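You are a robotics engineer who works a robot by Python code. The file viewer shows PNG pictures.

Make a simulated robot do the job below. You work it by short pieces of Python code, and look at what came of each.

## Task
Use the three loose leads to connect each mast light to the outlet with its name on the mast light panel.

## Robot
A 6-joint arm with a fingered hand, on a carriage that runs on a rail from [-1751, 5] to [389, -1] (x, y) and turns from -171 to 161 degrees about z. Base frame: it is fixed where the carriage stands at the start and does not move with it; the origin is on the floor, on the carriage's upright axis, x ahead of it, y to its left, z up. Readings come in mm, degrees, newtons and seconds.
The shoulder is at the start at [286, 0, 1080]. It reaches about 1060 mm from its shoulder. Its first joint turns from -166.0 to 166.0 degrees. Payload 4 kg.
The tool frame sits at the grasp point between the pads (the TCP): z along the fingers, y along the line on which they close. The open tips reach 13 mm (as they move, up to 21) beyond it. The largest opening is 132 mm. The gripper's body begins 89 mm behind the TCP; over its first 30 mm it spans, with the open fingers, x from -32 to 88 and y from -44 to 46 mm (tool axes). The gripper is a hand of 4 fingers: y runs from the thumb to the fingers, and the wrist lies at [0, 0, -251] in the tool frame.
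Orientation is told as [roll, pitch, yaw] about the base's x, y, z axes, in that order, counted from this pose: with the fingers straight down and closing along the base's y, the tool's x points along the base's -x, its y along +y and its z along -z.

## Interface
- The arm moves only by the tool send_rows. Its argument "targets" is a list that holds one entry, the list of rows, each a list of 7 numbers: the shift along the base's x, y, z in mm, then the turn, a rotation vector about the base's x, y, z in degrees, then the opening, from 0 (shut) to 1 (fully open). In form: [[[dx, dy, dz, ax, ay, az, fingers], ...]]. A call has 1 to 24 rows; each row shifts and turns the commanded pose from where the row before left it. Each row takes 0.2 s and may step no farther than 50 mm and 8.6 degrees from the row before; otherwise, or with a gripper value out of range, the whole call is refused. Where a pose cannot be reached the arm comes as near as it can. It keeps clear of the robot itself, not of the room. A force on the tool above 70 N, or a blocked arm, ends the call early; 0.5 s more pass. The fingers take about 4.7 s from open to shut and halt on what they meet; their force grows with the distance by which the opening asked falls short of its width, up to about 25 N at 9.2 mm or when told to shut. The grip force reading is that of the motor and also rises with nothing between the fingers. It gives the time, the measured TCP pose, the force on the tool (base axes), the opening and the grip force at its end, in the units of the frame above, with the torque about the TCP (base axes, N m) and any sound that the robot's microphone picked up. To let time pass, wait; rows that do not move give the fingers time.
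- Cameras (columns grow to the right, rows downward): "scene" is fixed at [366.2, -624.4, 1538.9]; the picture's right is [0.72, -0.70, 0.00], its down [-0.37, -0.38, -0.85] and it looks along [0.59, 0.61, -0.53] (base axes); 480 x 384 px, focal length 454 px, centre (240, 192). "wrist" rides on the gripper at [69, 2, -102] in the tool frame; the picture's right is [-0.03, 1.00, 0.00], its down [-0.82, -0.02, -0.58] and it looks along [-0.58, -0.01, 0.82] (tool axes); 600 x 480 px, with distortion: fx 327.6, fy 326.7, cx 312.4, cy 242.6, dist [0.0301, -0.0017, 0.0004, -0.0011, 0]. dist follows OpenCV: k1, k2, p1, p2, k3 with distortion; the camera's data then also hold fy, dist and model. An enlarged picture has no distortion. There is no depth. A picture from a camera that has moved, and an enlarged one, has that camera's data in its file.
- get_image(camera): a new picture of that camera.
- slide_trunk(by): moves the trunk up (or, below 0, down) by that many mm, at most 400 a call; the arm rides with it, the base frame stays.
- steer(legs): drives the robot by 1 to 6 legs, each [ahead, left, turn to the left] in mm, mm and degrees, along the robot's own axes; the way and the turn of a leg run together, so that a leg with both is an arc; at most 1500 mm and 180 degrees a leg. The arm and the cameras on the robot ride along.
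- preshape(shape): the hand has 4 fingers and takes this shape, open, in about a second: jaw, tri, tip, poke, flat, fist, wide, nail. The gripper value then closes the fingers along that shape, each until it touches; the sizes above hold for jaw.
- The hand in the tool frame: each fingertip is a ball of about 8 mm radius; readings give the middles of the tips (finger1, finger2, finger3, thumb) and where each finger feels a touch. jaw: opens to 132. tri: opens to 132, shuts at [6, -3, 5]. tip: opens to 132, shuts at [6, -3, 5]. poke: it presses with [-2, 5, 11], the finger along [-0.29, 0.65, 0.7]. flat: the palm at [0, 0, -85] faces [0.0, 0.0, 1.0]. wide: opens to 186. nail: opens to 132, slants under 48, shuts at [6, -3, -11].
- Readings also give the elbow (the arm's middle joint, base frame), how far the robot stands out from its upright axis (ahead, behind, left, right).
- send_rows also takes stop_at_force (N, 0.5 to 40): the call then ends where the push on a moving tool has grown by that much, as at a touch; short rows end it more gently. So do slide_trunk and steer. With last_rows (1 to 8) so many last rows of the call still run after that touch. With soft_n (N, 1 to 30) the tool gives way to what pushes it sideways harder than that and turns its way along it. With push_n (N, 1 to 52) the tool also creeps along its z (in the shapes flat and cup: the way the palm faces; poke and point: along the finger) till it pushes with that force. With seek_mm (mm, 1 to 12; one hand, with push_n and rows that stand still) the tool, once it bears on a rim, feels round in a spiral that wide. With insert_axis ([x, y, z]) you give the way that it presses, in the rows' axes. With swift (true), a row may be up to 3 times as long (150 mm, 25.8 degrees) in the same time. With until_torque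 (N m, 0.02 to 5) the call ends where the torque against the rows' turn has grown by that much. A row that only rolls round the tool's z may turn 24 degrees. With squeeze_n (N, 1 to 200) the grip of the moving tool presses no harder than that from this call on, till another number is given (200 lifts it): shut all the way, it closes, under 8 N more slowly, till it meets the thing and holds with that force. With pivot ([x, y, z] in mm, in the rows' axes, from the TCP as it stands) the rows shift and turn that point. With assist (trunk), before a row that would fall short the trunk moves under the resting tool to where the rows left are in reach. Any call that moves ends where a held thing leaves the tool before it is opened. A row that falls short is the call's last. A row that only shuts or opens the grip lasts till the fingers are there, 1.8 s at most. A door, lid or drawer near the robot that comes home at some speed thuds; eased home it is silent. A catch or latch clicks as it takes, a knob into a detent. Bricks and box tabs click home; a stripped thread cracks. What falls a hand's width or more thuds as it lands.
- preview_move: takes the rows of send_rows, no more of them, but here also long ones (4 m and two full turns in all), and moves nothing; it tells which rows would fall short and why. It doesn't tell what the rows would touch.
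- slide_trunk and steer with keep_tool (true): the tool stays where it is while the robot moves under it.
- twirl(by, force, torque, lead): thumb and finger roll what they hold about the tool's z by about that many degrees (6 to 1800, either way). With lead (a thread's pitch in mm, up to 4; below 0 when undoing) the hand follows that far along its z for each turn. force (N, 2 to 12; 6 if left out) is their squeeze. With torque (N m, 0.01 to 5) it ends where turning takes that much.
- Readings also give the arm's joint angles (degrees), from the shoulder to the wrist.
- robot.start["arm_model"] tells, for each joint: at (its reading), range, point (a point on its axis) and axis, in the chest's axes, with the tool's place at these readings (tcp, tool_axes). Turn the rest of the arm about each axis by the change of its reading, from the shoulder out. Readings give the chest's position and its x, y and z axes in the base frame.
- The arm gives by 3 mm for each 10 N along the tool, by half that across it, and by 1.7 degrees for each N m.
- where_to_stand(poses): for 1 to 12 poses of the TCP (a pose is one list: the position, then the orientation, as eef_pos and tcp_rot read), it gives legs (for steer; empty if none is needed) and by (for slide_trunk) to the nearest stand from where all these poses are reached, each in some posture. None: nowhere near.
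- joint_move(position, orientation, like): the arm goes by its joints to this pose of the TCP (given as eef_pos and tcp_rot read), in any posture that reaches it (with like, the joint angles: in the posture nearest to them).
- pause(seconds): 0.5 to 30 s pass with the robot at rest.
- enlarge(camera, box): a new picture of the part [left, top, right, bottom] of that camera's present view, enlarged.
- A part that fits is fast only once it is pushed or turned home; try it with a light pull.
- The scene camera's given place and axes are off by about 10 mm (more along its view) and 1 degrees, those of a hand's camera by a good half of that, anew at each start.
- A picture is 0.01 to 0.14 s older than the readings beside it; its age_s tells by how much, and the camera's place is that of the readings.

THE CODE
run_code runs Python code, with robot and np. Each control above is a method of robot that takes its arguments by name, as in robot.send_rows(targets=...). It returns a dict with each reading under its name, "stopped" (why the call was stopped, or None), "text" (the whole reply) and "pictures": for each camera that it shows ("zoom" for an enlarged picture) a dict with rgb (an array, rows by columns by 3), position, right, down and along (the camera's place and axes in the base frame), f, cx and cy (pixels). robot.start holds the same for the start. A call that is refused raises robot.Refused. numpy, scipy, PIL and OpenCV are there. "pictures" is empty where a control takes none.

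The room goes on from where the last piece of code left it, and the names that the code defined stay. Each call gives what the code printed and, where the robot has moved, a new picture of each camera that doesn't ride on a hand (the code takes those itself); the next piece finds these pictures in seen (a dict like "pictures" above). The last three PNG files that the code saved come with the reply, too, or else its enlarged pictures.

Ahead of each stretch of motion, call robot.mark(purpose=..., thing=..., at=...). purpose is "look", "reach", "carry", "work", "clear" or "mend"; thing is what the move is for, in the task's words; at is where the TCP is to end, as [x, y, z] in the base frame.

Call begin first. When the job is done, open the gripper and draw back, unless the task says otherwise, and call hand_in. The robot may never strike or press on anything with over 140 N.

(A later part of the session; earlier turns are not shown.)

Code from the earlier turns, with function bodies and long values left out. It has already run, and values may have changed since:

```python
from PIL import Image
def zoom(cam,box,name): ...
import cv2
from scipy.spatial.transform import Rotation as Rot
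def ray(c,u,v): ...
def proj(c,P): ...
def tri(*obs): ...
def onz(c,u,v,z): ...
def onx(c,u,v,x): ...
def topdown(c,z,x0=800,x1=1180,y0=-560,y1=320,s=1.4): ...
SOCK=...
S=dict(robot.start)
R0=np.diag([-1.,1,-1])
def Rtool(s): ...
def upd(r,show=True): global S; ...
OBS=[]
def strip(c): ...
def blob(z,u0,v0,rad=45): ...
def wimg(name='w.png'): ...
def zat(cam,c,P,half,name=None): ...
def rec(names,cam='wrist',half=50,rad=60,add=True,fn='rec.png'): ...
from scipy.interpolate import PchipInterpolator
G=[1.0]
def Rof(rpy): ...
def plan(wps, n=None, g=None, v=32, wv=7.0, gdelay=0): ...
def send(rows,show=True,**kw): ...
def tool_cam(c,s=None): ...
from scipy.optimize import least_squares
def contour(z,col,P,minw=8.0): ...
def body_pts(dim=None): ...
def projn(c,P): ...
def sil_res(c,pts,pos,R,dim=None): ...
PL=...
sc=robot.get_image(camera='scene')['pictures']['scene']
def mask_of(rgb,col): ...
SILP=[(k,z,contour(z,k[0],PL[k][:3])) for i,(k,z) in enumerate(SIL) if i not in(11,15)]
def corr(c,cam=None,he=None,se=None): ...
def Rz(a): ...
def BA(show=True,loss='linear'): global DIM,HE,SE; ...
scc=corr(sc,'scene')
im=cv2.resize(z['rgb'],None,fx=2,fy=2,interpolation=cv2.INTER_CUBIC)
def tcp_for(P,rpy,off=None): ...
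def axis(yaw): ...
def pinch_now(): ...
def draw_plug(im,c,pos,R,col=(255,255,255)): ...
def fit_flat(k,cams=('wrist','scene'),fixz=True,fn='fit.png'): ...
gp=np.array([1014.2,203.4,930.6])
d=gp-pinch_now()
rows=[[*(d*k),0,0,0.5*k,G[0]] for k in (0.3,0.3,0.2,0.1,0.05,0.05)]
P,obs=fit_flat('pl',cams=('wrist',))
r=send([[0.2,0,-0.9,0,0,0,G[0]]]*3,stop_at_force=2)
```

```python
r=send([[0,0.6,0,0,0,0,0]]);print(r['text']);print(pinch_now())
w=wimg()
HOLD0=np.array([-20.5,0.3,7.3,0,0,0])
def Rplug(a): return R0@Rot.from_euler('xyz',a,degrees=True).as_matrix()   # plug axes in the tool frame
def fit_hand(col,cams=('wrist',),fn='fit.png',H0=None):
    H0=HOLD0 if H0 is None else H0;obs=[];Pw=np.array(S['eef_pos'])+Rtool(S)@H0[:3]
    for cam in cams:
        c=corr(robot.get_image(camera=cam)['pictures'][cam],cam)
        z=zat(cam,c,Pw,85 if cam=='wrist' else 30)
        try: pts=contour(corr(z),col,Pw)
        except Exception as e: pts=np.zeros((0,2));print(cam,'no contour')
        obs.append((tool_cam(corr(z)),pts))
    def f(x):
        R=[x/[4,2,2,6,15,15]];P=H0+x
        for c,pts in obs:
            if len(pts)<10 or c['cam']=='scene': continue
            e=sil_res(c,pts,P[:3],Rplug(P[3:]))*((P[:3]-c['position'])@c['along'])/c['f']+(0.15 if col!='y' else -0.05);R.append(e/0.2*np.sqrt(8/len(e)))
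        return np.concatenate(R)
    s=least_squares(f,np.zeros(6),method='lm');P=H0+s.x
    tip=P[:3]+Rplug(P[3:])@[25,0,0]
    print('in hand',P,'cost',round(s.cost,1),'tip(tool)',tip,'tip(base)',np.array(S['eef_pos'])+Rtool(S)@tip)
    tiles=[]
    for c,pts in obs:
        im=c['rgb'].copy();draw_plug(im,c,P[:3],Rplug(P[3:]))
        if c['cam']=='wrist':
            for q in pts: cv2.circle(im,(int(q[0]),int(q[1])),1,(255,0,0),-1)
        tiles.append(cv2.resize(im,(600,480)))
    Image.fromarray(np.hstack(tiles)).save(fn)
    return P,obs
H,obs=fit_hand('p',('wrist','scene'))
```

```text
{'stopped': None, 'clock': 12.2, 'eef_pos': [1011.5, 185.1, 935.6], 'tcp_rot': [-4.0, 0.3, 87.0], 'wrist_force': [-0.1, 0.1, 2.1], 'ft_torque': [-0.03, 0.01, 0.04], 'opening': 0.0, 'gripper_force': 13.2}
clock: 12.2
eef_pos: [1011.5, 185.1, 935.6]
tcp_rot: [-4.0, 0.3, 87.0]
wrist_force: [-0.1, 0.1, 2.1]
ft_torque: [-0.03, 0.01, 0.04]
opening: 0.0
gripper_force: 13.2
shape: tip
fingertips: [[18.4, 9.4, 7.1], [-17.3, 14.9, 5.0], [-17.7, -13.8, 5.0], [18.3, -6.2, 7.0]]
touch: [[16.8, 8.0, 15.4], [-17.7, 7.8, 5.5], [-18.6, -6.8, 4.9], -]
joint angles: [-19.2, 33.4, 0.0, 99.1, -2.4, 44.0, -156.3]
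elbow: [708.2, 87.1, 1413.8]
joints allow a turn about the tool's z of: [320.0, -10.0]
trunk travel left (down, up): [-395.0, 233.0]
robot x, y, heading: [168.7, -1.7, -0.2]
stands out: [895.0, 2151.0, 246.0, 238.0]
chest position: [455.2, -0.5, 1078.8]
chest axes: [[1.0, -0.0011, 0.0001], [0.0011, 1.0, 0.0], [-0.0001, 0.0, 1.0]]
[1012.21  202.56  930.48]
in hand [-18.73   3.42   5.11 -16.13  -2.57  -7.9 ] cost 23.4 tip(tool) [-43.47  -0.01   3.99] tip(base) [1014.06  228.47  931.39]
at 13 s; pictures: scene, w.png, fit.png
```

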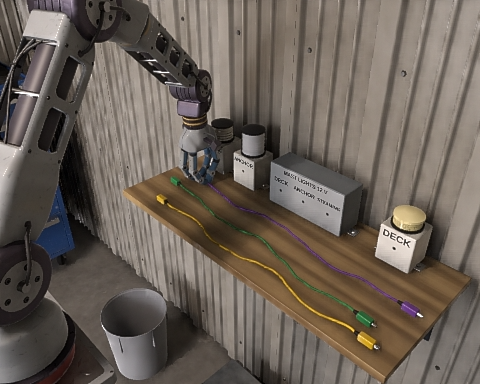

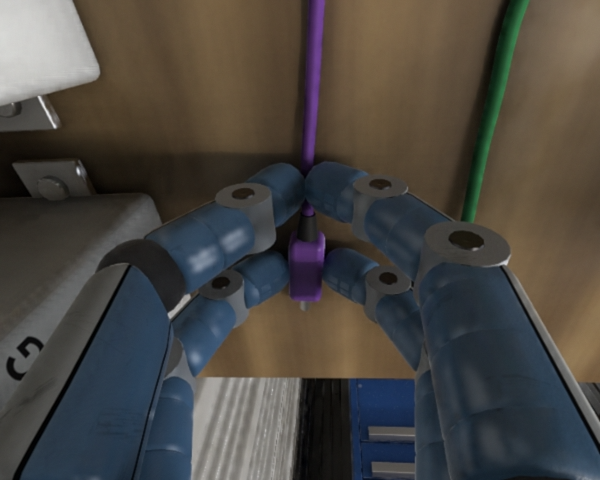

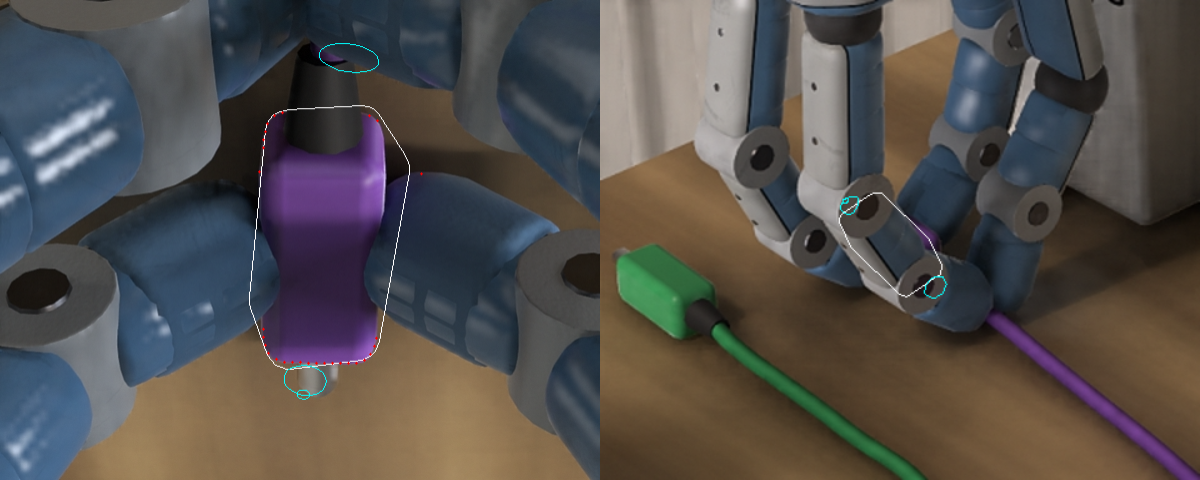

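```python
def contour_hand(c,col,H):
    m=mask_of(c['rgb'],col);scl=c['f']/((H[:3]-c['position'])@c['along'])
    cs,_=cv2.findContours(m,cv2.RETR_EXTERNAL,cv2.CHAIN_APPROX_NONE);u,v=projn(c,H[:3])[0]
    cc=max(cs,key=lambda q:cv2.pointPolygonTest(q,(float(u),float(v)),True));pts=cc[:,0].astype(float)[::5]+0.5
    keep=np.abs(sil_res(c,pts,H[:3],Rplug(H[3:])))<3.5*scl
    for t in S['fingertips']:
        q=projn(c,np.array(t))[0];keep&=np.linalg.norm(pts-q,axis=1)>10.3*c['f']/((np.array(t)-c['position'])@c['along'])
    q=projn(c,H[:3]+Rplug(H[3:])@[-16,0,0])[0];keep&=~((np.abs(pts[:,0]-q[0])<5.6*scl)&(np.abs(pts[:,1]-q[1])<9*scl))
    return pts[keep]
def fit_hand(col,H0,ref=False,scene=True,fn='fit.png'):
    Pw=np.array(S['eef_pos'])+Rtool(S)@H0[:3]
    z=zat('wrist',corr(wimg(None),'wrist'),Pw,85);c=tool_cam(corr(z))
    t=np.array(S['fingertips']);pin=(t[1]+t[2])/2
    def pose(x):
        if ref: return H0+x
        Rn=Rplug(H0[3:]+x[3:]);return np.r_[pin+Rn@Rplug(H0[3:]).T@(H0[:3]-pin)+x[:3],H0[3:]+x[3:]]
    x=np.zeros(6)
    for it in range(3):
        pts=contour_hand(c,col,pose(x))
        def f(x):
            P=pose(x);e=sil_res(c,pts,P[:3],Rplug(P[3:]))*((P[:3]-c['position'])@c['along'])/c['f']+(0.2 if col!='y' else 0)
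            return np.r_[x/([4,2,.3,3,.3,6] if ref else [.4,.8,.3,2,15,8]),e/0.2*np.sqrt(8/len(e))]
        s=least_squares(f,x,loss='soft_l1',f_scale=0.7);x=s.x
    P=pose(x);tip=P[:3]+Rplug(P[3:])@[25,0,0];tb=np.array(S['eef_pos'])+Rtool(S)@tip
    print('in hand',P,'cost',round(s.cost,1),'tip(tool)',tip,'tip(base)',tb,'dir',Rtool(S)@Rplug(P[3:])[:,0])
    im=c['rgb'].copy();draw_plug(im,c,P[:3],Rplug(P[3:]))
    for q in pts: cv2.circle(im,(int(q[0]),int(q[1])),1,(255,0,0),-1)
    tiles=[cv2.resize(im,(600,480))];out=[corr(z)]
    if scene:
        z2=zat('scene',scc,tb,20);c2=tool_cam(corr(z2));im=c2['rgb'].copy();out.append(corr(z2))
        u,v=projn(c2,tip)[0];cv2.drawMarker(im,(int(u),int(v)),(0,255,255),0,7)
        pad=np.zeros((480,480,3),'u1');pad[:im.shape[0]]=im;tiles.append(pad)
    Image.fromarray(np.hstack(tiles)).save(fn)
    return P,tb,out
def flat_guess(zc=928.8):
    R=Rtool(S);t=np.array(S['fingertips']);pin=(t[1]+t[2])/2
    P=np.array(S['eef_pos'])+R@(pin+[-2,0,0]);P[2]=zc
    return np.r_[R.T@(P-S['eef_pos']),0,-S['tcp_rot'][1],0]
Href,tb,_=fit_hand('p',flat_guess(),ref=True,scene=False,fn='ref.png')
def tip_of(H): return H[:3]+Rplug(H[3:])@[25,0,0]
T=tcp_for(SOCK['Ls']-[12,0,0],[0,0,0],tip_of(Href));print(T)
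```

```text
in hand [-20.48   2.97   6.62  -0.13  -0.33  -1.92] cost 24.8 tip(tool) [-45.46   2.13   6.47] tip(base) [1012.2   230.55  928.75] dir [0.09 1.   0.  ]
[1011.85  206.27  973.73]
at 13 s; pictures: ref.png
```

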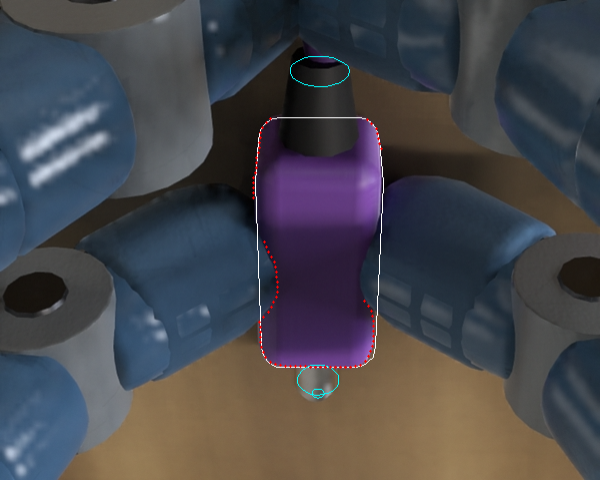

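```python
seenp=set();L=[]
for z in [z for k,z,_ in SILP if z['cam']=='wrist']+[dict(wimg(None),eef=S['eef_pos'],rot=S['tcp_rot'])]:
    key=tuple(z['eef'])
    if key in seenp: continue
    seenp.add(key);t=tool_cam(z,{'eef_pos':z['eef'],'tcp_rot':z['rot']});L.append(t)
    print(z['eef'],z['position'],t['position'],np.round(t['along'],4).tolist(),np.round(t['right'],4).tolist())
r=robot.get_image(camera='wrist');print({k:v for k,v in r.items() if k not in('pictures','text')});print(r['pictures']['wrist']['position'])
```

```text
[622.4, -33.3, 1230.5] [ 553.5  -29.8 1333.2] [  68.89    3.8  -102.69] [-0.5775, -0.0171, 0.8163] [-0.0266, 0.9997, 0.0022]
[792.8, -33.9, 1231.6] [ 721.7  -30.  1333.8] [  71.1     4.08 -102.19] [-0.5764, -0.0167, 0.8171] [-0.0265, 0.9997, 0.0017]
[969.5, 161.6, 1039.3] [ 966.8   93.3 1141.3] [  67.76    2.64 -102.36] [-0.5773, -0.0161, 0.8163] [-0.0265, 0.9997, 0.0009]
[1012.1, 185.7, 961.1] [ 998.7  118.2 1062.7] [  68.53    2.46 -101.76] [-0.577, -0.0164, 0.8166] [-0.0258, 0.9997, 0.0017]
[1012.5, 185.6, 937.8] [1000.2  118.9 1037.3] [ 67.77   1.85 -99.52] [-0.5791, -0.0111, 0.8152] [-0.0215, 0.9998, -0.0018]
[1011.5, 185.1, 935.6] [ 998.3  118.5 1036.7] [  67.73    2.64 -101.18] [-0.5781, -0.0116, 0.8158] [-0.0225, 0.9997, -0.0018]
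{'stopped': None, 'taken': ''}
[ 998.3  118.5 1036.7]
at 13 s; pictures: none, as the robot has not moved
```

```python
T=np.array([1011.5,207.3,973.7])
rows=plan([([1005,186,956],[-3,0,82]),([995,197,973],[0,0,42]),(T,[0,0,0])],v=14)
print(len(rows),robot.preview_move(targets=[rows])['text'])
robot.mark(purpose='carry',thing='purple lead, plug to the STEAMING light',at=T.tolist())
r=send(rows);print(r['fingertips'],r.get('touch'))
w=wimg()
H,tb,zs=fit_hand('p',Href)
```

```text
16 every row is in reach
fingertips at the last pose, as now bent (base frame): [[993.0, 213.0, 969.0], [1029.0, 221.0, 969.0], [1029.0, 197.0, 970.0], [992.0, 203.0, 968.0]]
{'stopped': None, 'clock': 16.8, 'eef_pos': [1010.5, 207.8, 973.7], 'tcp_rot': [0.0, -0.1, 0.2], 'wrist_force': [0.3, 0.3, -0.4], 'ft_torque': [-0.01, -0.01, 0.02], 'opening': 0.0, 'gripper_force': 24.9}
[[17.3, 5.3, 5.0], [-18.0, 12.7, 4.5], [-17.3, -10.8, 4.4], [18.3, -5.0, 5.5]] [None, [-17.7, 8.2, 4.8], [-18.7, -6.3, 4.5], None]
in hand [-20.93   2.94   6.51  -1.57  -3.09  -2.48] cost 13.4 tip(tool) [-45.88   1.86   5.16] tip(base) [1056.38  209.82  968.62] dir [ 1.   -0.04  0.06]
at 17 s; pictures: scene, w.png, fit.png
```

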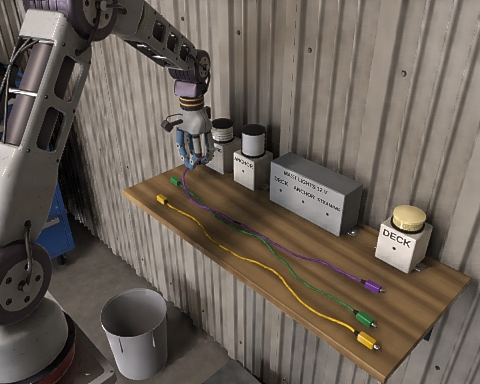

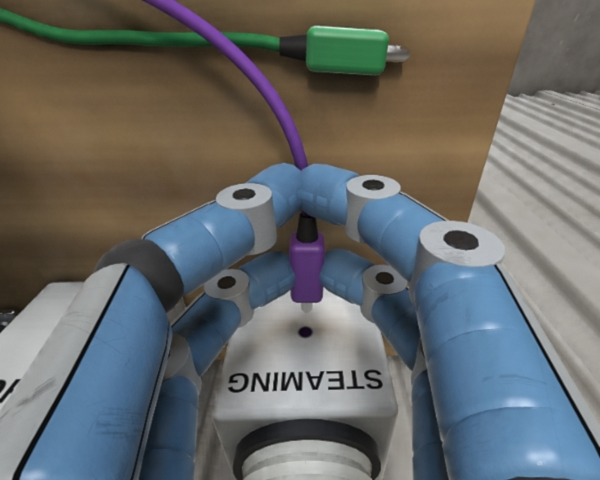

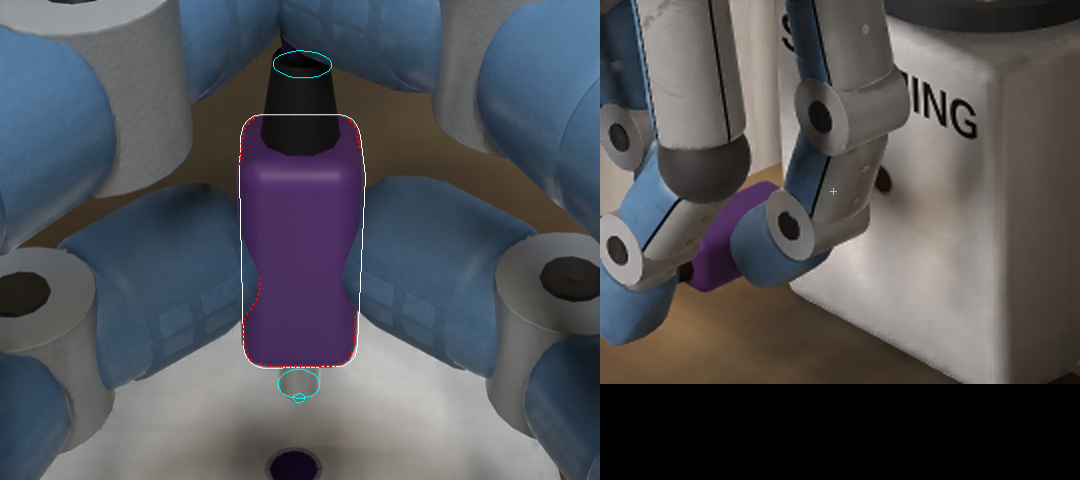

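```python
rec(['Ls'],rad=90,fn=None)
def aim(n,H,zc):
    cam,nn,c,u,v,_,_=OBS[-1];assert nn==n
    Ps=onx(corr(c,'wrist'),u+.5,v+.5,SOCK[n][0]);tb=np.array(S['eef_pos'])+Rtool(S)@tip_of(H)
    print('socket seen',Ps,'map',SOCK[n],'tip',tb,'delta',Ps-tb);return Ps-tb
d=aim('Ls',H,None)
c2=tool_cam(zs[1]);im=c2['rgb'].copy();draw_plug(im,c2,H[:3],Rplug(H[3:]));Image.fromarray(cv2.resize(im,None,fx=2,fy=2)).save('s.png')
print(tool_cam(w)['position'])
```

```text
Ls none
Traceback (most recent call last):
  File "code23", line 7, in <module>
    d=aim('Ls',H,None)
  File "code23", line 4, in aim
    cam,nn,c,u,v,_,_=OBS[-1];assert nn==n
                                    ^^^^^
AssertionError
at 17 s; pictures: 108_zoom.png
```

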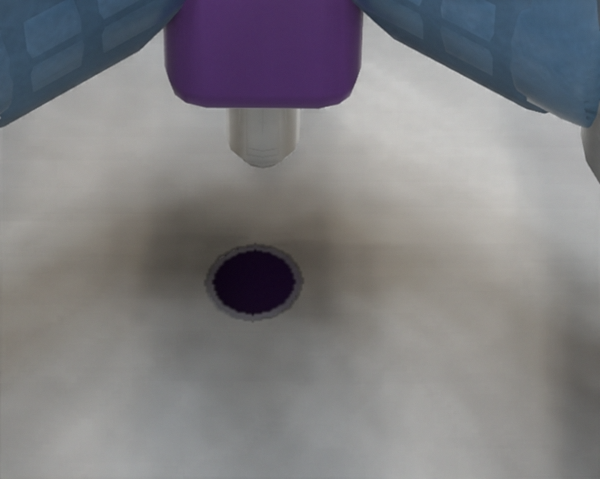

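```python
def see_sock(n,add=True,fn=None,cam='wrist'):
    c=corr(robot.get_image(camera=cam)['pictures'][cam],cam);u,v=proj(c,SOCK[n])
    if not(15<u<585 and 15<v<465): print(n,'out of view');return None
    z=zat(cam,c,SOCK[n],60);zc=corr(z);u,v=proj(zc,SOCK[n]);scl=zc['f']/((SOCK[n]-zc['position'])@zc['along'])
    b=blob(z,u,v,8*scl)
    if fn: Image.fromarray(z['rgb']).save(fn)
    if not b: print(n,'not found');return None
    if add: OBS.append((cam,n,strip(z),b[1],b[2],S['eef_pos'],S['tcp_rot']))
    P=onx(zc,b[1]+.5,b[2]+.5,SOCK[n][0]);print(n,'seen',P,'map',SOCK[n],'size',np.array(b[3])/scl);return P
Ps=see_sock('Ls');print('delta',Ps-tb)
c2=tool_cam(zs[1]);im=c2['rgb'].copy();draw_plug(im,c2,H[:3],Rplug(H[3:]));Image.fromarray(cv2.resize(im,None,fx=2,fy=2)).save('s.png')
print(tool_cam(w)['position'])
P,obs=fit_flat('gl',cams=('wrist','scene'))
```

```text
Ls seen [1069.31  208.7   969.37] map [1069.31  208.4   967.26] size [5.3 7.2]
delta [12.93 -1.12  0.75]
[  67.01    3.13 -102.22]
gl flat fit [955.56 228.87 927.79  85.86] cost 49.2
at 17 s; pictures: s.png, fit.png
```

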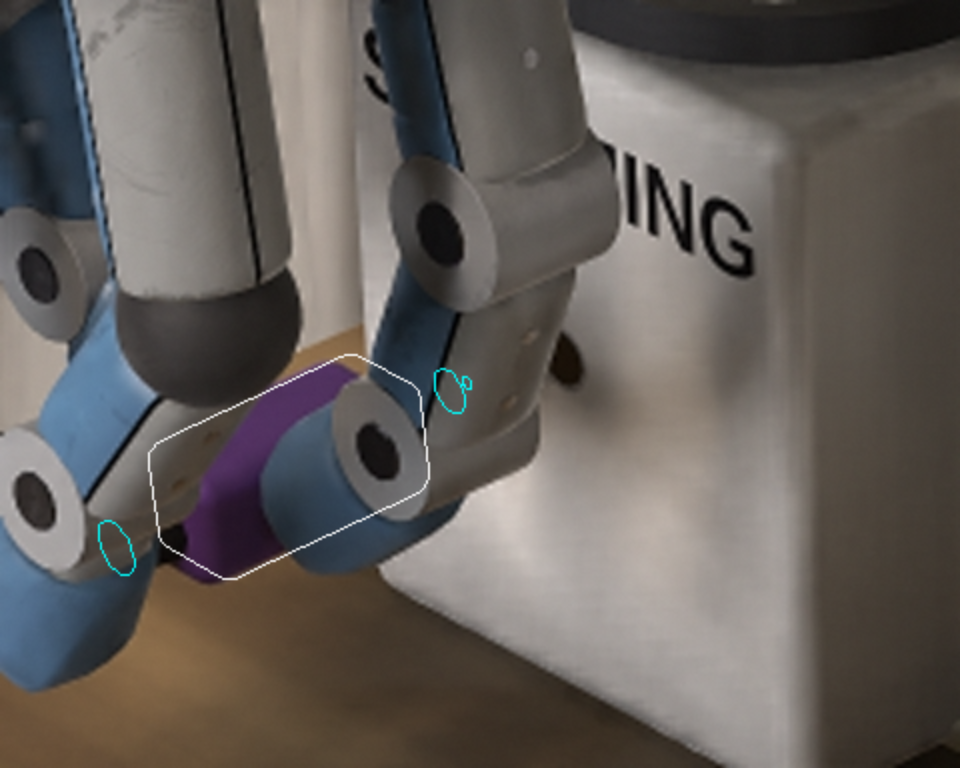

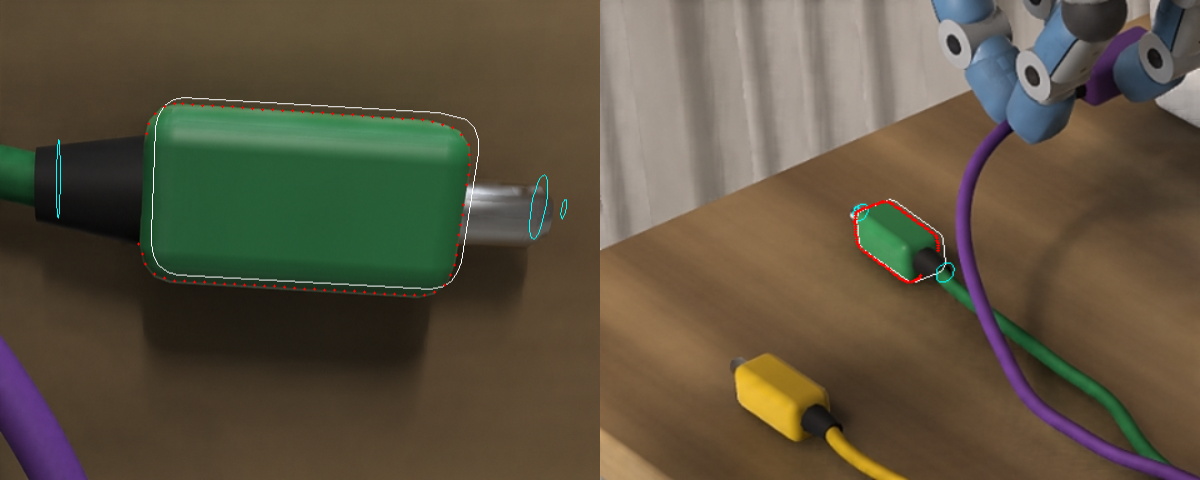

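```python
L.append(tool_cam(w))
CT=dict(position=np.mean([t['position'] for t in L],0))
CT['position']=np.array([68.6,2.45,-101.7])
A=Rot.from_matrix([np.stack([t['right'],t['down'],t['along']],1) for t in L]).mean().as_matrix();CT['right'],CT['down'],CT['along']=A.T;ACT=A
def wt_cam(z):  # wrist picture in the tool frame, fixed mount
    return corr(dict(z,**CT),'wrist')
def best_pose(z=None):
    z=z or wimg(None);A=np.stack([z['right'],z['down'],z['along']],1)
    R=Rot.from_matrix([A@ACT.T,Rtool(S)]).mean().as_matrix()
    return (np.array(S['eef_pos'])+z['position']-R@CT['position'])/2,R
PIN=np.array([-17.9,1.5,5.0])
def tip_of(H): return H[:3]+Rplug(H[3:])@[24.5,0,0]
def fit_hand(col,H0,ref=False,fn='fit.png',z=None):
    if z is None: z=robot.enlarge(camera='wrist',box=[222,205,392,341])['pictures']['zoom']
    c=wt_cam(z);pin=PIN
    def pose(x):
        if ref: return H0+x
        Rn=Rplug(H0[3:]+x[3:]);return np.r_[pin+Rn@Rplug(H0[3:]).T@(H0[:3]-pin)+x[:3],H0[3:]+x[3:]]
    x=np.zeros(6)
    for it in range(3):
        pts=contour_hand(c,col,pose(x))
        def f(x):
            P=pose(x);e=sil_res(c,pts,P[:3],Rplug(P[3:]))*((P[:3]-c['position'])@c['along'])/c['f']+(0.25 if col!='y' else 0)
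            return np.r_[x/([4,2,.3,3,.3,6] if ref else [.3,.8,.3,2,15,8]),e/0.2*np.sqrt(8/len(e))]
        s=least_squares(f,x,loss='soft_l1',f_scale=0.7);x=s.x
    P=pose(x);print('in hand',P,'cost',round(s.cost,1),'tip(tool)',tip_of(P))
    im=c['rgb'].copy();draw_plug(im,c,P[:3],Rplug(P[3:]))
    for q in pts: cv2.circle(im,(int(q[0]),int(q[1])),1,(255,0,0),-1)
    if fn: Image.fromarray(im).save(fn)
    return P
def contour_hand(c,col,H):
    m=mask_of(c['rgb'],col);scl=c['f']/((H[:3]-c['position'])@c['along'])
    cs,_=cv2.findContours(m,cv2.RETR_EXTERNAL,cv2.CHAIN_APPROX_NONE);u,v=projn(c,H[:3])[0]
    cc=max(cs,key=lambda q:cv2.pointPolygonTest(q,(float(u),float(v)),True));pts=cc[:,0].astype(float)[::5]+0.5
    keep=np.abs(sil_res(c,pts,H[:3],Rplug(H[3:])))<3.5*scl
    q=projn(c,PIN)[0];keep&=np.abs(pts[:,1]-q[1]-1.5*scl)>6*scl
    q=projn(c,H[:3]+Rplug(H[3:])@[-16,0,0])[0];keep&=~((np.abs(pts[:,0]-q[0])<5.6*scl)&(np.abs(pts[:,1]-q[1])<9*scl))
    return pts[keep]
zref=_[0] if isinstance(_,list) else None
print(type(_))
if zref is not None: Href=fit_hand('p',np.array([-20,2,6.9,0,-0.3,0]),ref=True,z=zref,fn='ref.png')
H=fit_hand('p',Href)
def aim(n,H,fn=None):
    t,R=best_pose();Pt=R.T@(SOCK[n]-t);z=zat('wrist',wt_cam(wimg(None)),Pt,60,fn);c=wt_cam(z);u,v=proj(c,Pt);scl=c['f']/((Pt-c['position'])@c['along'])
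    b=blob(z,u,v,8*scl);tb=t+R@tip_of(H)
    print('tcp',t,'tip',tb,'dir',R@Rplug(H[3:])[:,0],'delta by map',SOCK[n]-tb)
    if not b: print('hole not found');return SOCK[n]-tb
    o,d=ray(c,b[1]+.5,b[2]+.5);Q=o+d*((Pt-o)@d);Q=t+R@Q
    print('hole nearest on ray',Q,'delta',Q-tb,'hole size',np.array(b[3])/scl);return Q-tb
d=aim('Ls',H)
```

```text
<class 'list'>
in hand [-18.95   2.29   5.6   -2.11  -0.32  -3.41] cost 23.5 tip(tool) [-43.4    0.83   5.46]
in hand [-18.95   2.14   5.59  -0.24  -0.07  -2.06] cost 2.4 tip(tool) [-43.43   1.26   5.56]
tcp [1011.22  208.16  973.91] tip [1054.65  209.56  968.37] dir [ 1.   -0.03  0.  ] delta by map [14.66 -1.16 -1.11]
hole nearest on ray [1070.08  208.28  968.19] delta [15.43 -1.27 -0.18] hole size [5.36 7.26]
at 17 s; pictures: ref.png, fit.png
```

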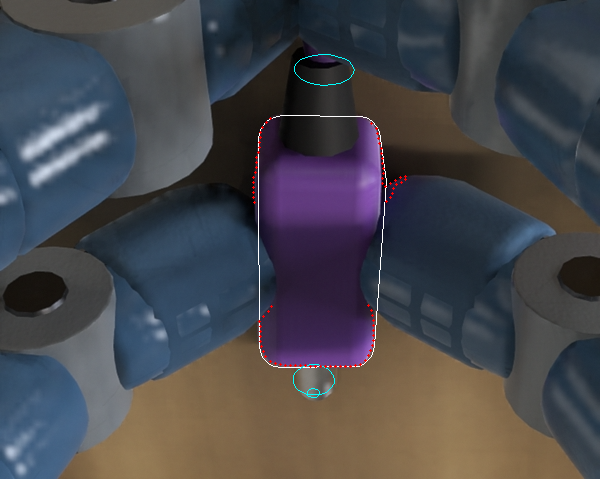

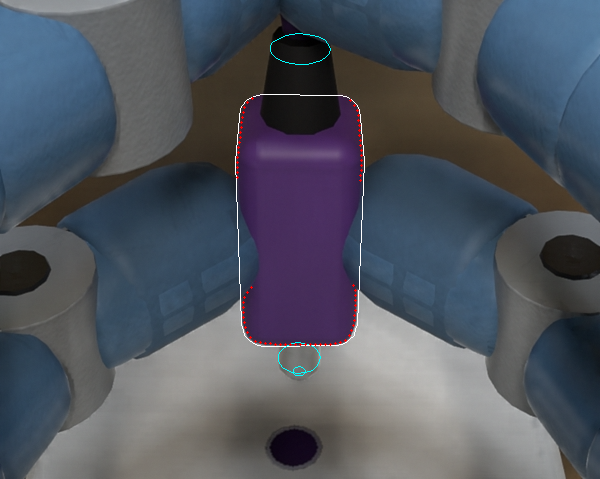

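```python
robot.mark(purpose='work',thing='purple lead, plug into the STEAMING light',at=[1035,206.3,974.2])
rows=[[4,-0.65,0.1,0,0,0.35,0]]*3+[[2,0,0,0,0,0,0]]*6
r=send(rows,stop_at_force=6);print(r['text']);print(best_pose()[0])
w=wimg();H2=fit_hand('p',Href)
```

```text
{'stopped': "stopped in row 9: the force on the tool changed by as much as was asked; the commanded pose now lies on the row's line, as far along as the tool got", 'clock': 19.3, 'eef_pos': [1032.5, 205.3, 972.8], 'tcp_rot': [0.0, 0.1, 1.3], 'wrist_force': [1.8, 0.0, -2.5], 'ft_torque': [-0.01, 0.09, 0.07], 'opening': 0.0, 'gripper_force': 25.5}
clock: 19.3
eef_pos: [1032.5, 205.3, 972.8]
tcp_rot: [0.0, 0.1, 1.3]
wrist_force: [1.8, 0.0, -2.5]
ft_torque: [-0.01, 0.09, 0.07]
opening: 0.0
gripper_force: 25.5
shape: tip
fingertips: [[17.3, 5.3, 5.0], [-18.0, 12.7, 4.5], [-17.3, -10.8, 4.4], [18.3, -5.0, 5.5]]
touch: [-, [-18.4, 7.8, 4.4], [-19.1, -5.7, 3.7], -]
joint angles: [-19.7, 35.5, 0.0, 88.6, 0.0, 56.1, -71.6]
elbow: [717.7, 91.6, 1400.0]
joints allow a turn about the tool's z of: [240.0, -100.0]
trunk travel left (down, up): [-395.0, 233.0]
robot x, y, heading: [168.8, -1.7, -0.2]
stands out: [921.0, 2151.0, 262.0, 238.0]
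chest position: [455.5, -0.5, 1078.7]
chest axes: [[1.0, -0.0011, -0.0001], [0.0011, 1.0, 0.0], [0.0001, 0.0, 1.0]]
stopped in row 9: the force on the tool changed by as much as was asked; the commanded pose now lies on the row's line, as far along as the tool got
[1032.21  205.85  973.01]
in hand [-18.84   2.23   5.7   -0.81   1.63  -2.09] cost 2.5 tip(tool) [-43.31   1.34   6.4 ]
at 19 s; pictures: scene, w.png, fit.png
```

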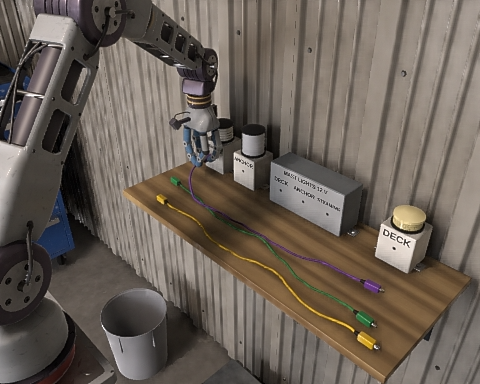

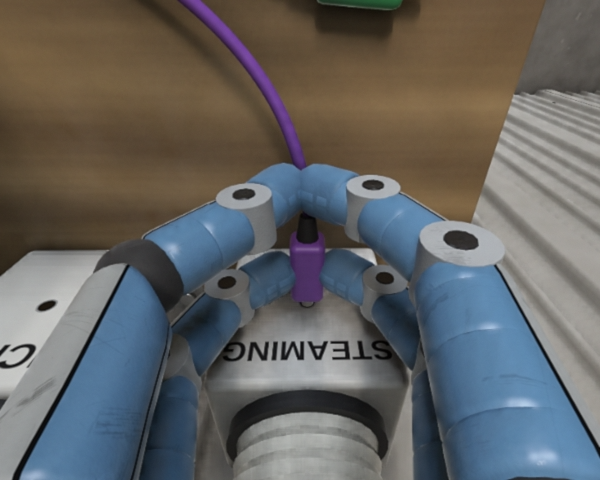

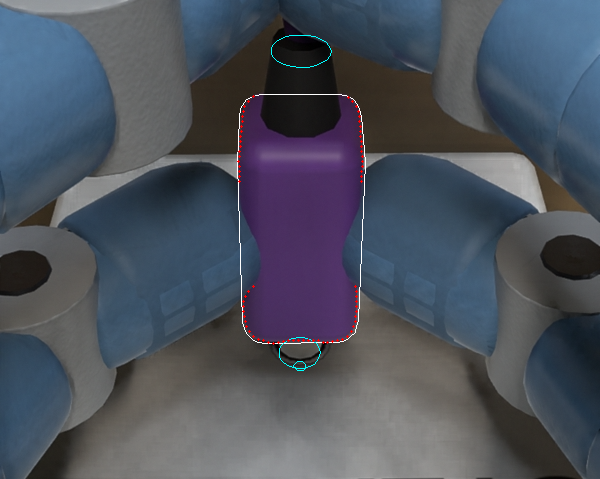

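```python
rows=[[1.2,0,-0.2,0,0,0,0]]*2+[[1.2,0,0,0,0,0,0]]*7
r=send(rows,stop_at_force=22,show=False);print(r['text']);print(best_pose()[0])
H2=fit_hand('p',Href);z=zoom('wrist',[267,265,347,329],'z.png')
```

```text
clock: 21.4
eef_pos: [1037.2, 205.9, 971.3]
tcp_rot: [0.0, 0.5, 1.4]
wrist_force: [-12.8, -1.4, 0.0]
ft_torque: [0.02, 0.12, 0.03]
opening: 0.0
gripper_force: 24.9
shape: tip
fingertips: [[17.3, 5.3, 5.0], [-18.3, 11.7, 5.1], [-17.3, -10.8, 4.4], [18.8, -3.6, 5.9]]
touch: [-, [-18.5, 7.7, 5.2], [-18.5, -6.1, 4.0], -]
joint angles: [-19.5, 36.6, 0.0, 86.8, 0.1, 57.2, -71.9]
elbow: [724.1, 93.9, 1395.6]
joints allow a turn about the tool's z of: [240.0, -100.0]
trunk travel left (down, up): [-395.0, 233.0]
robot x, y, heading: [168.6, -1.7, -0.2]
stands out: [928.0, 2151.0, 261.0, 238.0]
chest position: [454.9, -0.5, 1078.9]
chest axes: [[1.0, -0.001, 0.0003], [0.001, 1.0, 0.0], [-0.0003, 0.0, 1.0]]
heard: snap
[1036.98  206.23  971.93]
in hand [-18.6    2.03   5.78  -0.93   0.77  -1.56] cost 3.0 tip(tool) [-43.09   1.36   6.11]
at 21 s; pictures: scene, fit.png, z.png
```

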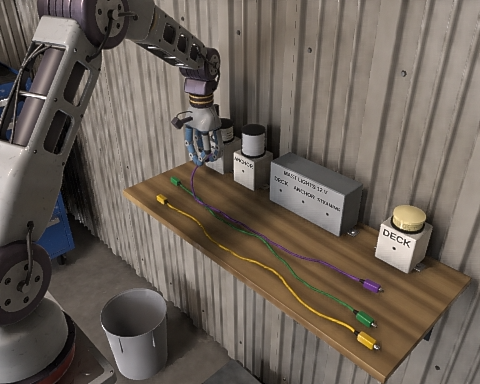

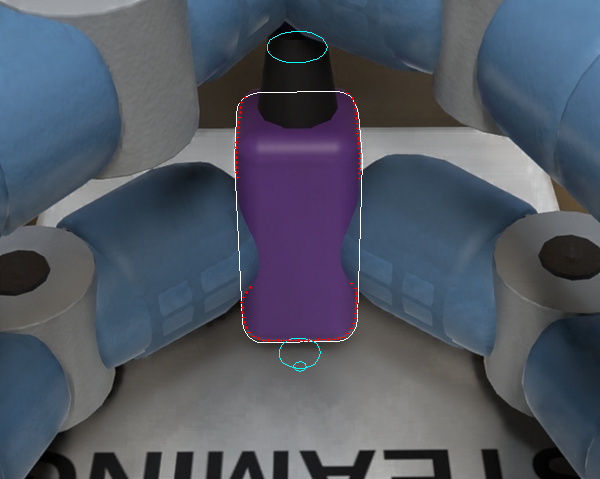

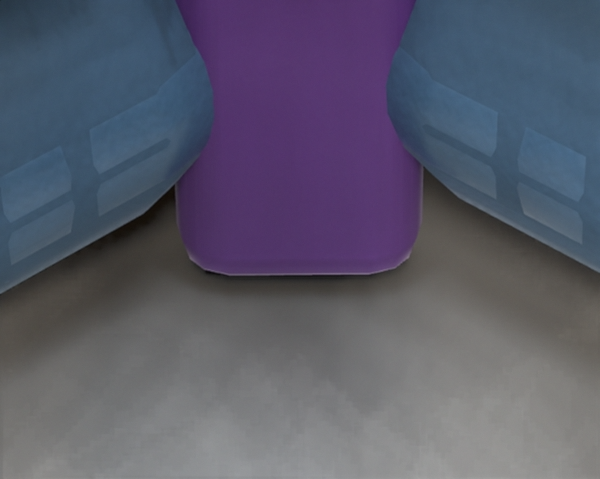

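```python
rows=[[-2.5,0,0,0,0,0,0]]*2+[[-1.0,0,0,0,0,0,0]]*2+[[0,0,0,0,0,0,0]]*3
r=send(rows,show=False);print(r['text']);print(best_pose()[0])
H2=fit_hand('p',Href)
```

```text
clock: 22.9
eef_pos: [1037.7, 204.8, 972.5]
tcp_rot: [0.0, 0.3, 1.4]
wrist_force: [3.9, 0.3, -4.5]
mean force: [3.9, 0.09, -4.12]
ft_torque: [0.02, 0.15, 0.05]
opening: 0.0
gripper_force: 25.3
shape: tip
fingertips: [[17.3, 5.3, 5.0], [-17.4, 12.7, 4.3], [-17.3, -10.8, 4.4], [18.8, -3.6, 5.9]]
touch: [-, [-17.6, 8.3, 4.4], [-18.7, -6.3, 3.8], -]
joint angles: [-19.6, 36.1, 0.0, 87.5, 0.0, 56.6, -71.8]
elbow: [718.7, 92.7, 1397.1]
joints allow a turn about the tool's z of: [240.0, -100.0]
trunk travel left (down, up): [-395.0, 233.0]
robot x, y, heading: [168.7, -1.7, -0.2]
stands out: [926.0, 2151.0, 261.0, 238.0]
chest position: [455.5, -0.4, 1078.7]
chest axes: [[1.0, -0.0011, -0.0003], [0.0011, 1.0, 0.0], [0.0003, 0.0, 1.0]]
[1037.16  205.37  973.16]
in hand [-18.92   2.09   5.63  -0.75   0.53  -1.16] cost 2.1 tip(tool) [-43.41   1.59   5.86]
at 23 s; pictures: scene, fit.png
```

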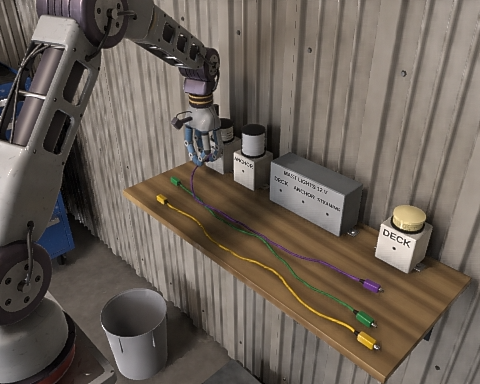

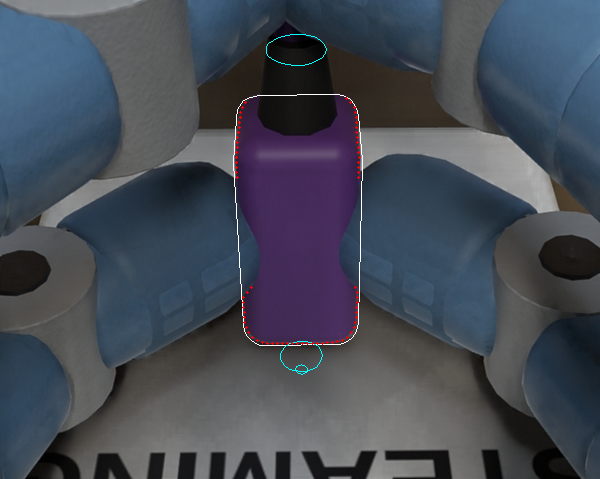

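```python
for k in SOCK: SOCK[k]=SOCK[k]+[1.2,0,-0.8]
GO=23/132
robot.mark(purpose='clear',thing='purple lead, plug in the STEAMING light',at=[1028,206,1010])
r=send([[0,0,0,0,0,0,GO]]);print(r['fingertips'])
gl=PL['gl'];gp=gl[:3]-1.5*axis(gl[3])+[0,0,1.8];rpy=[0,0,gl[3]];T=tcp_for(gp,rpy);print(T)
rows=plan([([1030,206,1000],[0,0,2]),([990,212,1008],[0,0,42]),(T+[-3,3,55],rpy)],v=16)
robot.mark(purpose='reach',thing='green lead, left plug',at=T.tolist())
r=send(rows)
w=wimg()
z=zoom('scene',[140,120,300,248],'z.png')
Image.fromarray(topdown(corr(robot.get_image(camera='scene')['pictures']['scene'],'scene'),925)).save('td.png')
```

```text
{'stopped': None, 'clock': 24.9, 'eef_pos': [1037.2, 205.9, 972.1], 'tcp_rot': [0.0, 0.2, 1.4], 'wrist_force': [-0.1, -0.2, -0.4], 'ft_torque': [-0.01, 0.0, -0.02], 'opening': 24.5, 'gripper_force': 0.0}
[[18.2, 19.5, 5.2], [-17.6, 20.4, 5.0], [-17.8, -19.3, 4.7], [18.8, -19.6, 5.1]]
[953.42 208.39 935.75]
{'stopped': None, 'clock': 28.8, 'eef_pos': [949.9, 211.9, 993.0], 'tcp_rot': [0.1, -0.1, 85.1], 'wrist_force': [0.1, 0.0, 1.3], 'ft_torque': [0.01, 0.02, 0.02], 'opening': 24.5, 'gripper_force': 0.1}
at 29 s; pictures: scene, w.png, z.png, td.png
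```

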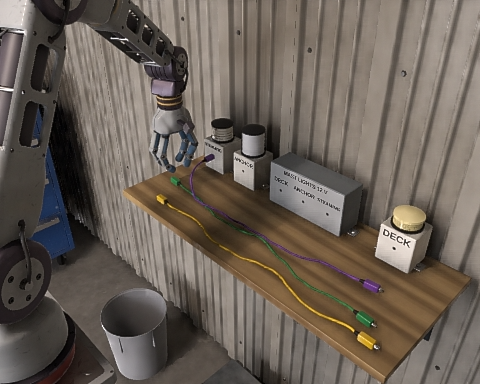

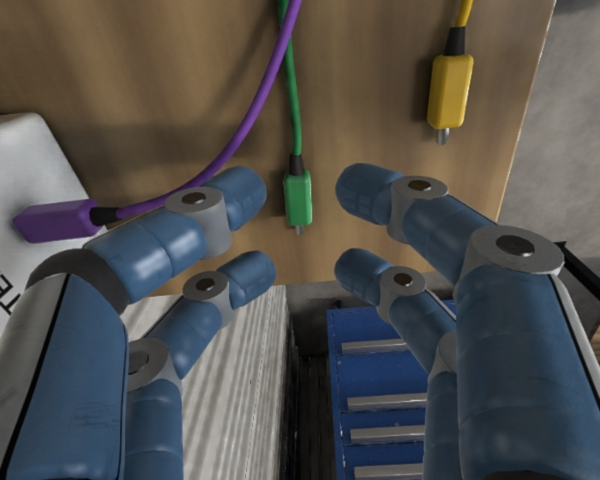

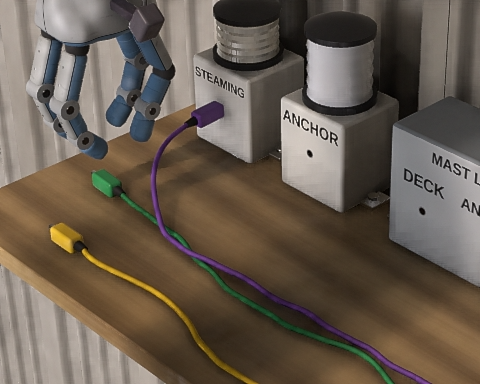

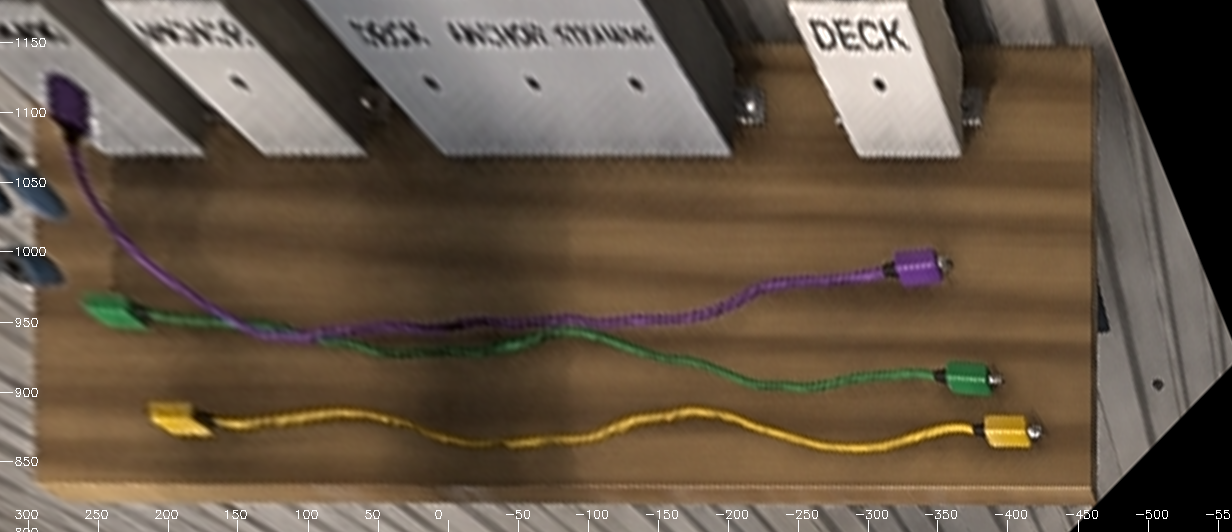

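```python
def wbase(z):
    t,R=best_pose(z);c=wt_cam(z);d=dict(c);d['position']=t+R@c['position']
    for k in('right','down','along'): d[k]=R@c[k]
    return d
def fit_flat(k,cams=('wrist','scene'),fn='fit.png',zc=928.9):
    P0=np.array(PL[k],float);P0[2]=zc;tiles=[];out=[]
    for cam in cams:
        c=wbase(wimg(None)) if cam=='wrist' else scc
        z=zat(cam,c,P0[:3],80 if cam=='wrist' else 35);c=wbase(z) if cam=='wrist' else corr(z)
        pts=contour(c,k[0],P0[:3])
        def f(x):
            P=P0+x;e=sil_res(c,pts,P[:3],Rz(P[3]))*((P[:3]-c['position'])@c['along'])/c['f']+(0.15 if k[0]!='y' else -0.1)
            return np.r_[x/[40,40,0.02,60],e/0.3*np.sqrt(6/len(e))]
        s=least_squares(f,np.zeros(4),method='lm');P=P0+s.x;print(k,cam,'flat fit',P,'cost',round(s.cost,1));out.append(P)
        im=z['rgb'].copy();draw_plug(im,c,P[:3],Rz(P[3]))
        for q in pts: cv2.circle(im,(int(q[0]),int(q[1])),1,(255,0,0),-1)
        tiles.append(cv2.resize(im,(600,480)))
    if fn: Image.fromarray(np.hstack(tiles)).save(fn)
    return out
scc=corr(sc,'scene')
o=fit_flat('gl');o2=fit_flat('yl',fn=None)
zs_=corr(z,'scene');m=mask_of(z['rgb'],'p');dt=cv2.distanceTransform(m,cv2.DIST_L2,3);wb=wbase(w)
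for u,v in [(125,212),(160,201),(200,181),(222,160),(245,127),(268,80),(287,30)]:
    best=max(((dt[int(proj(zs_,onz(wb,u,v,zz))[1]),int(proj(zs_,onz(wb,u,v,zz))[0])],zz) for zz in np.arange(922,975,0.5)))
    print(onz(wb,u,v,best[1]),best[0])
print(best_pose()[0])
```

```text
gl wrist flat fit [953.72 228.2  928.9   85.54] cost 0.4
gl scene flat fit [953.46 228.05 928.9   84.85] cost 0.6
yl wrist flat fit [877.93 182.18 928.9   88.84] cost 2.6
yl scene flat fit [877.12 181.95 928.9   88.77] cost 1.1
[1026.55  207.64  965.5 ] 2.3243
[1010.46  204.81  964.  ] 2.3243
[992.9  200.03 958.  ] 2.3243
[981.55 192.59 955.5 ] 2.7386
[968.3  179.75 956.5 ] 2.865
[957.81 166.14 940.5 ] 3.2793
[945.32 148.69 974.5 ] 2.865
[949.71 212.24 992.78]
at 29 s; pictures: fit.png
```

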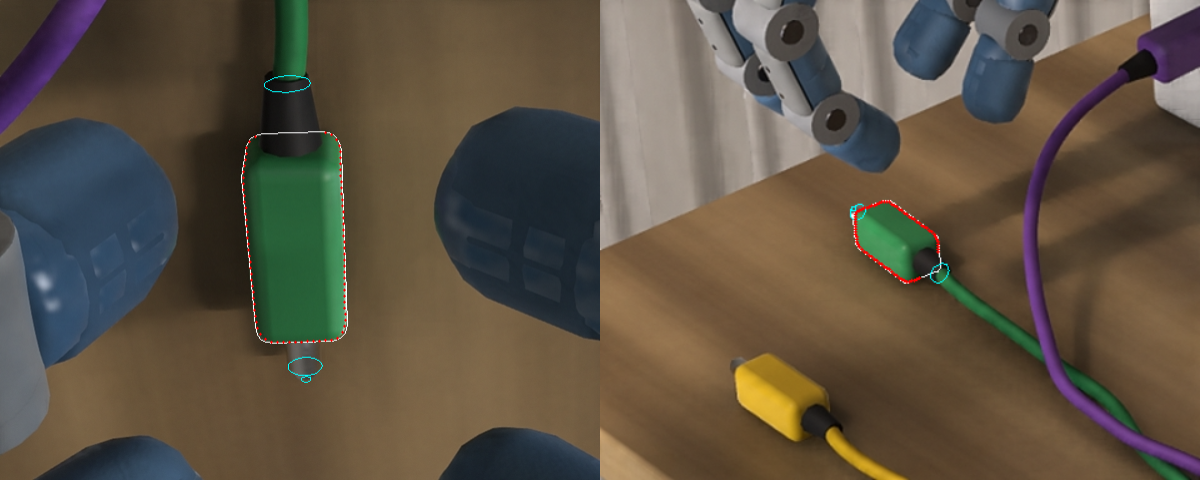

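```python
def plan(wps,n=None,g=None,v=32,wv=7.0,gdelay=0,start=None):
    t0,Rb=best_pose();rp=Rot.from_matrix(Rb@R0).as_euler('xyz',degrees=True)
    pts=np.array([list(t0)+list(rp)]+[list(a)+list(b) for a,b in wps],float)
    vv=np.ones(len(wps))*v
    seg=np.maximum(np.linalg.norm(np.diff(pts[:,:3],axis=0),axis=1)/vv,np.linalg.norm(np.diff(pts[:,3:],axis=0),axis=1)/wv)
    seg=np.maximum(seg,0.5)
    t=np.r_[0,np.cumsum(seg)];f=PchipInterpolator(t,pts)
    if n is None: n=int(np.ceil(t[-1]))+1
    while True:
        wgt=np.minimum(1,np.minimum(np.arange(n)+0.7,n-np.arange(n)-0.3)/2.2);s=np.r_[0,np.cumsum(wgt)]/wgt.sum()
        q=f(s*t[-1]);rows=[]
        for i in range(n):
            d=q[i+1,:3]-q[i,:3];rv=(Rof(q[i+1,3:])*Rof(q[i,3:]).inv()).as_rotvec(degrees=True)
            gg=G[0] if (g is None or i<gdelay) else g
            rows.append([float(x) for x in (*d,*rv,gg)])
        A=np.array(rows)
        if np.linalg.norm(A[:,:3],axis=1).max()<49 and np.linalg.norm(A[:,3:6],axis=1).max()<8.5: return rows
        n+=1
def grasp_tcp(P):
    rpy=[0,0,P[3]];T=tcp_for(P[:3]-1.3*axis(P[3]),rpy);T[2]=935.6;return T,rpy
PL['gl']=np.mean(o,0);PL['yl']=np.mean(o2,0)
T,rpy=grasp_tcp(PL['gl']);print(T)
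r=send(plan([(T+[-0.5,12,22],rpy),(T,rpy)],v=[16,9]));print(best_pose()[0],r.get('touch'))
w=wimg();o=fit_flat('gl',('wrist',))
```

```text
[953.48 208.87 935.6 ]
{'stopped': None, 'clock': 30.7, 'eef_pos': [953.4, 207.9, 934.5], 'tcp_rot': [0.1, -0.1, 85.0], 'wrist_force': [0.2, 0.5, 0.0], 'ft_torque': [0.0, -0.01, 0.01], 'opening': 24.4, 'gripper_force': 0.2}
[953.67 208.82 935.1 ] None
gl wrist flat fit [953.93 227.89 928.9   85.32] cost 0.7
at 31 s; pictures: scene, w.png, fit.png
```

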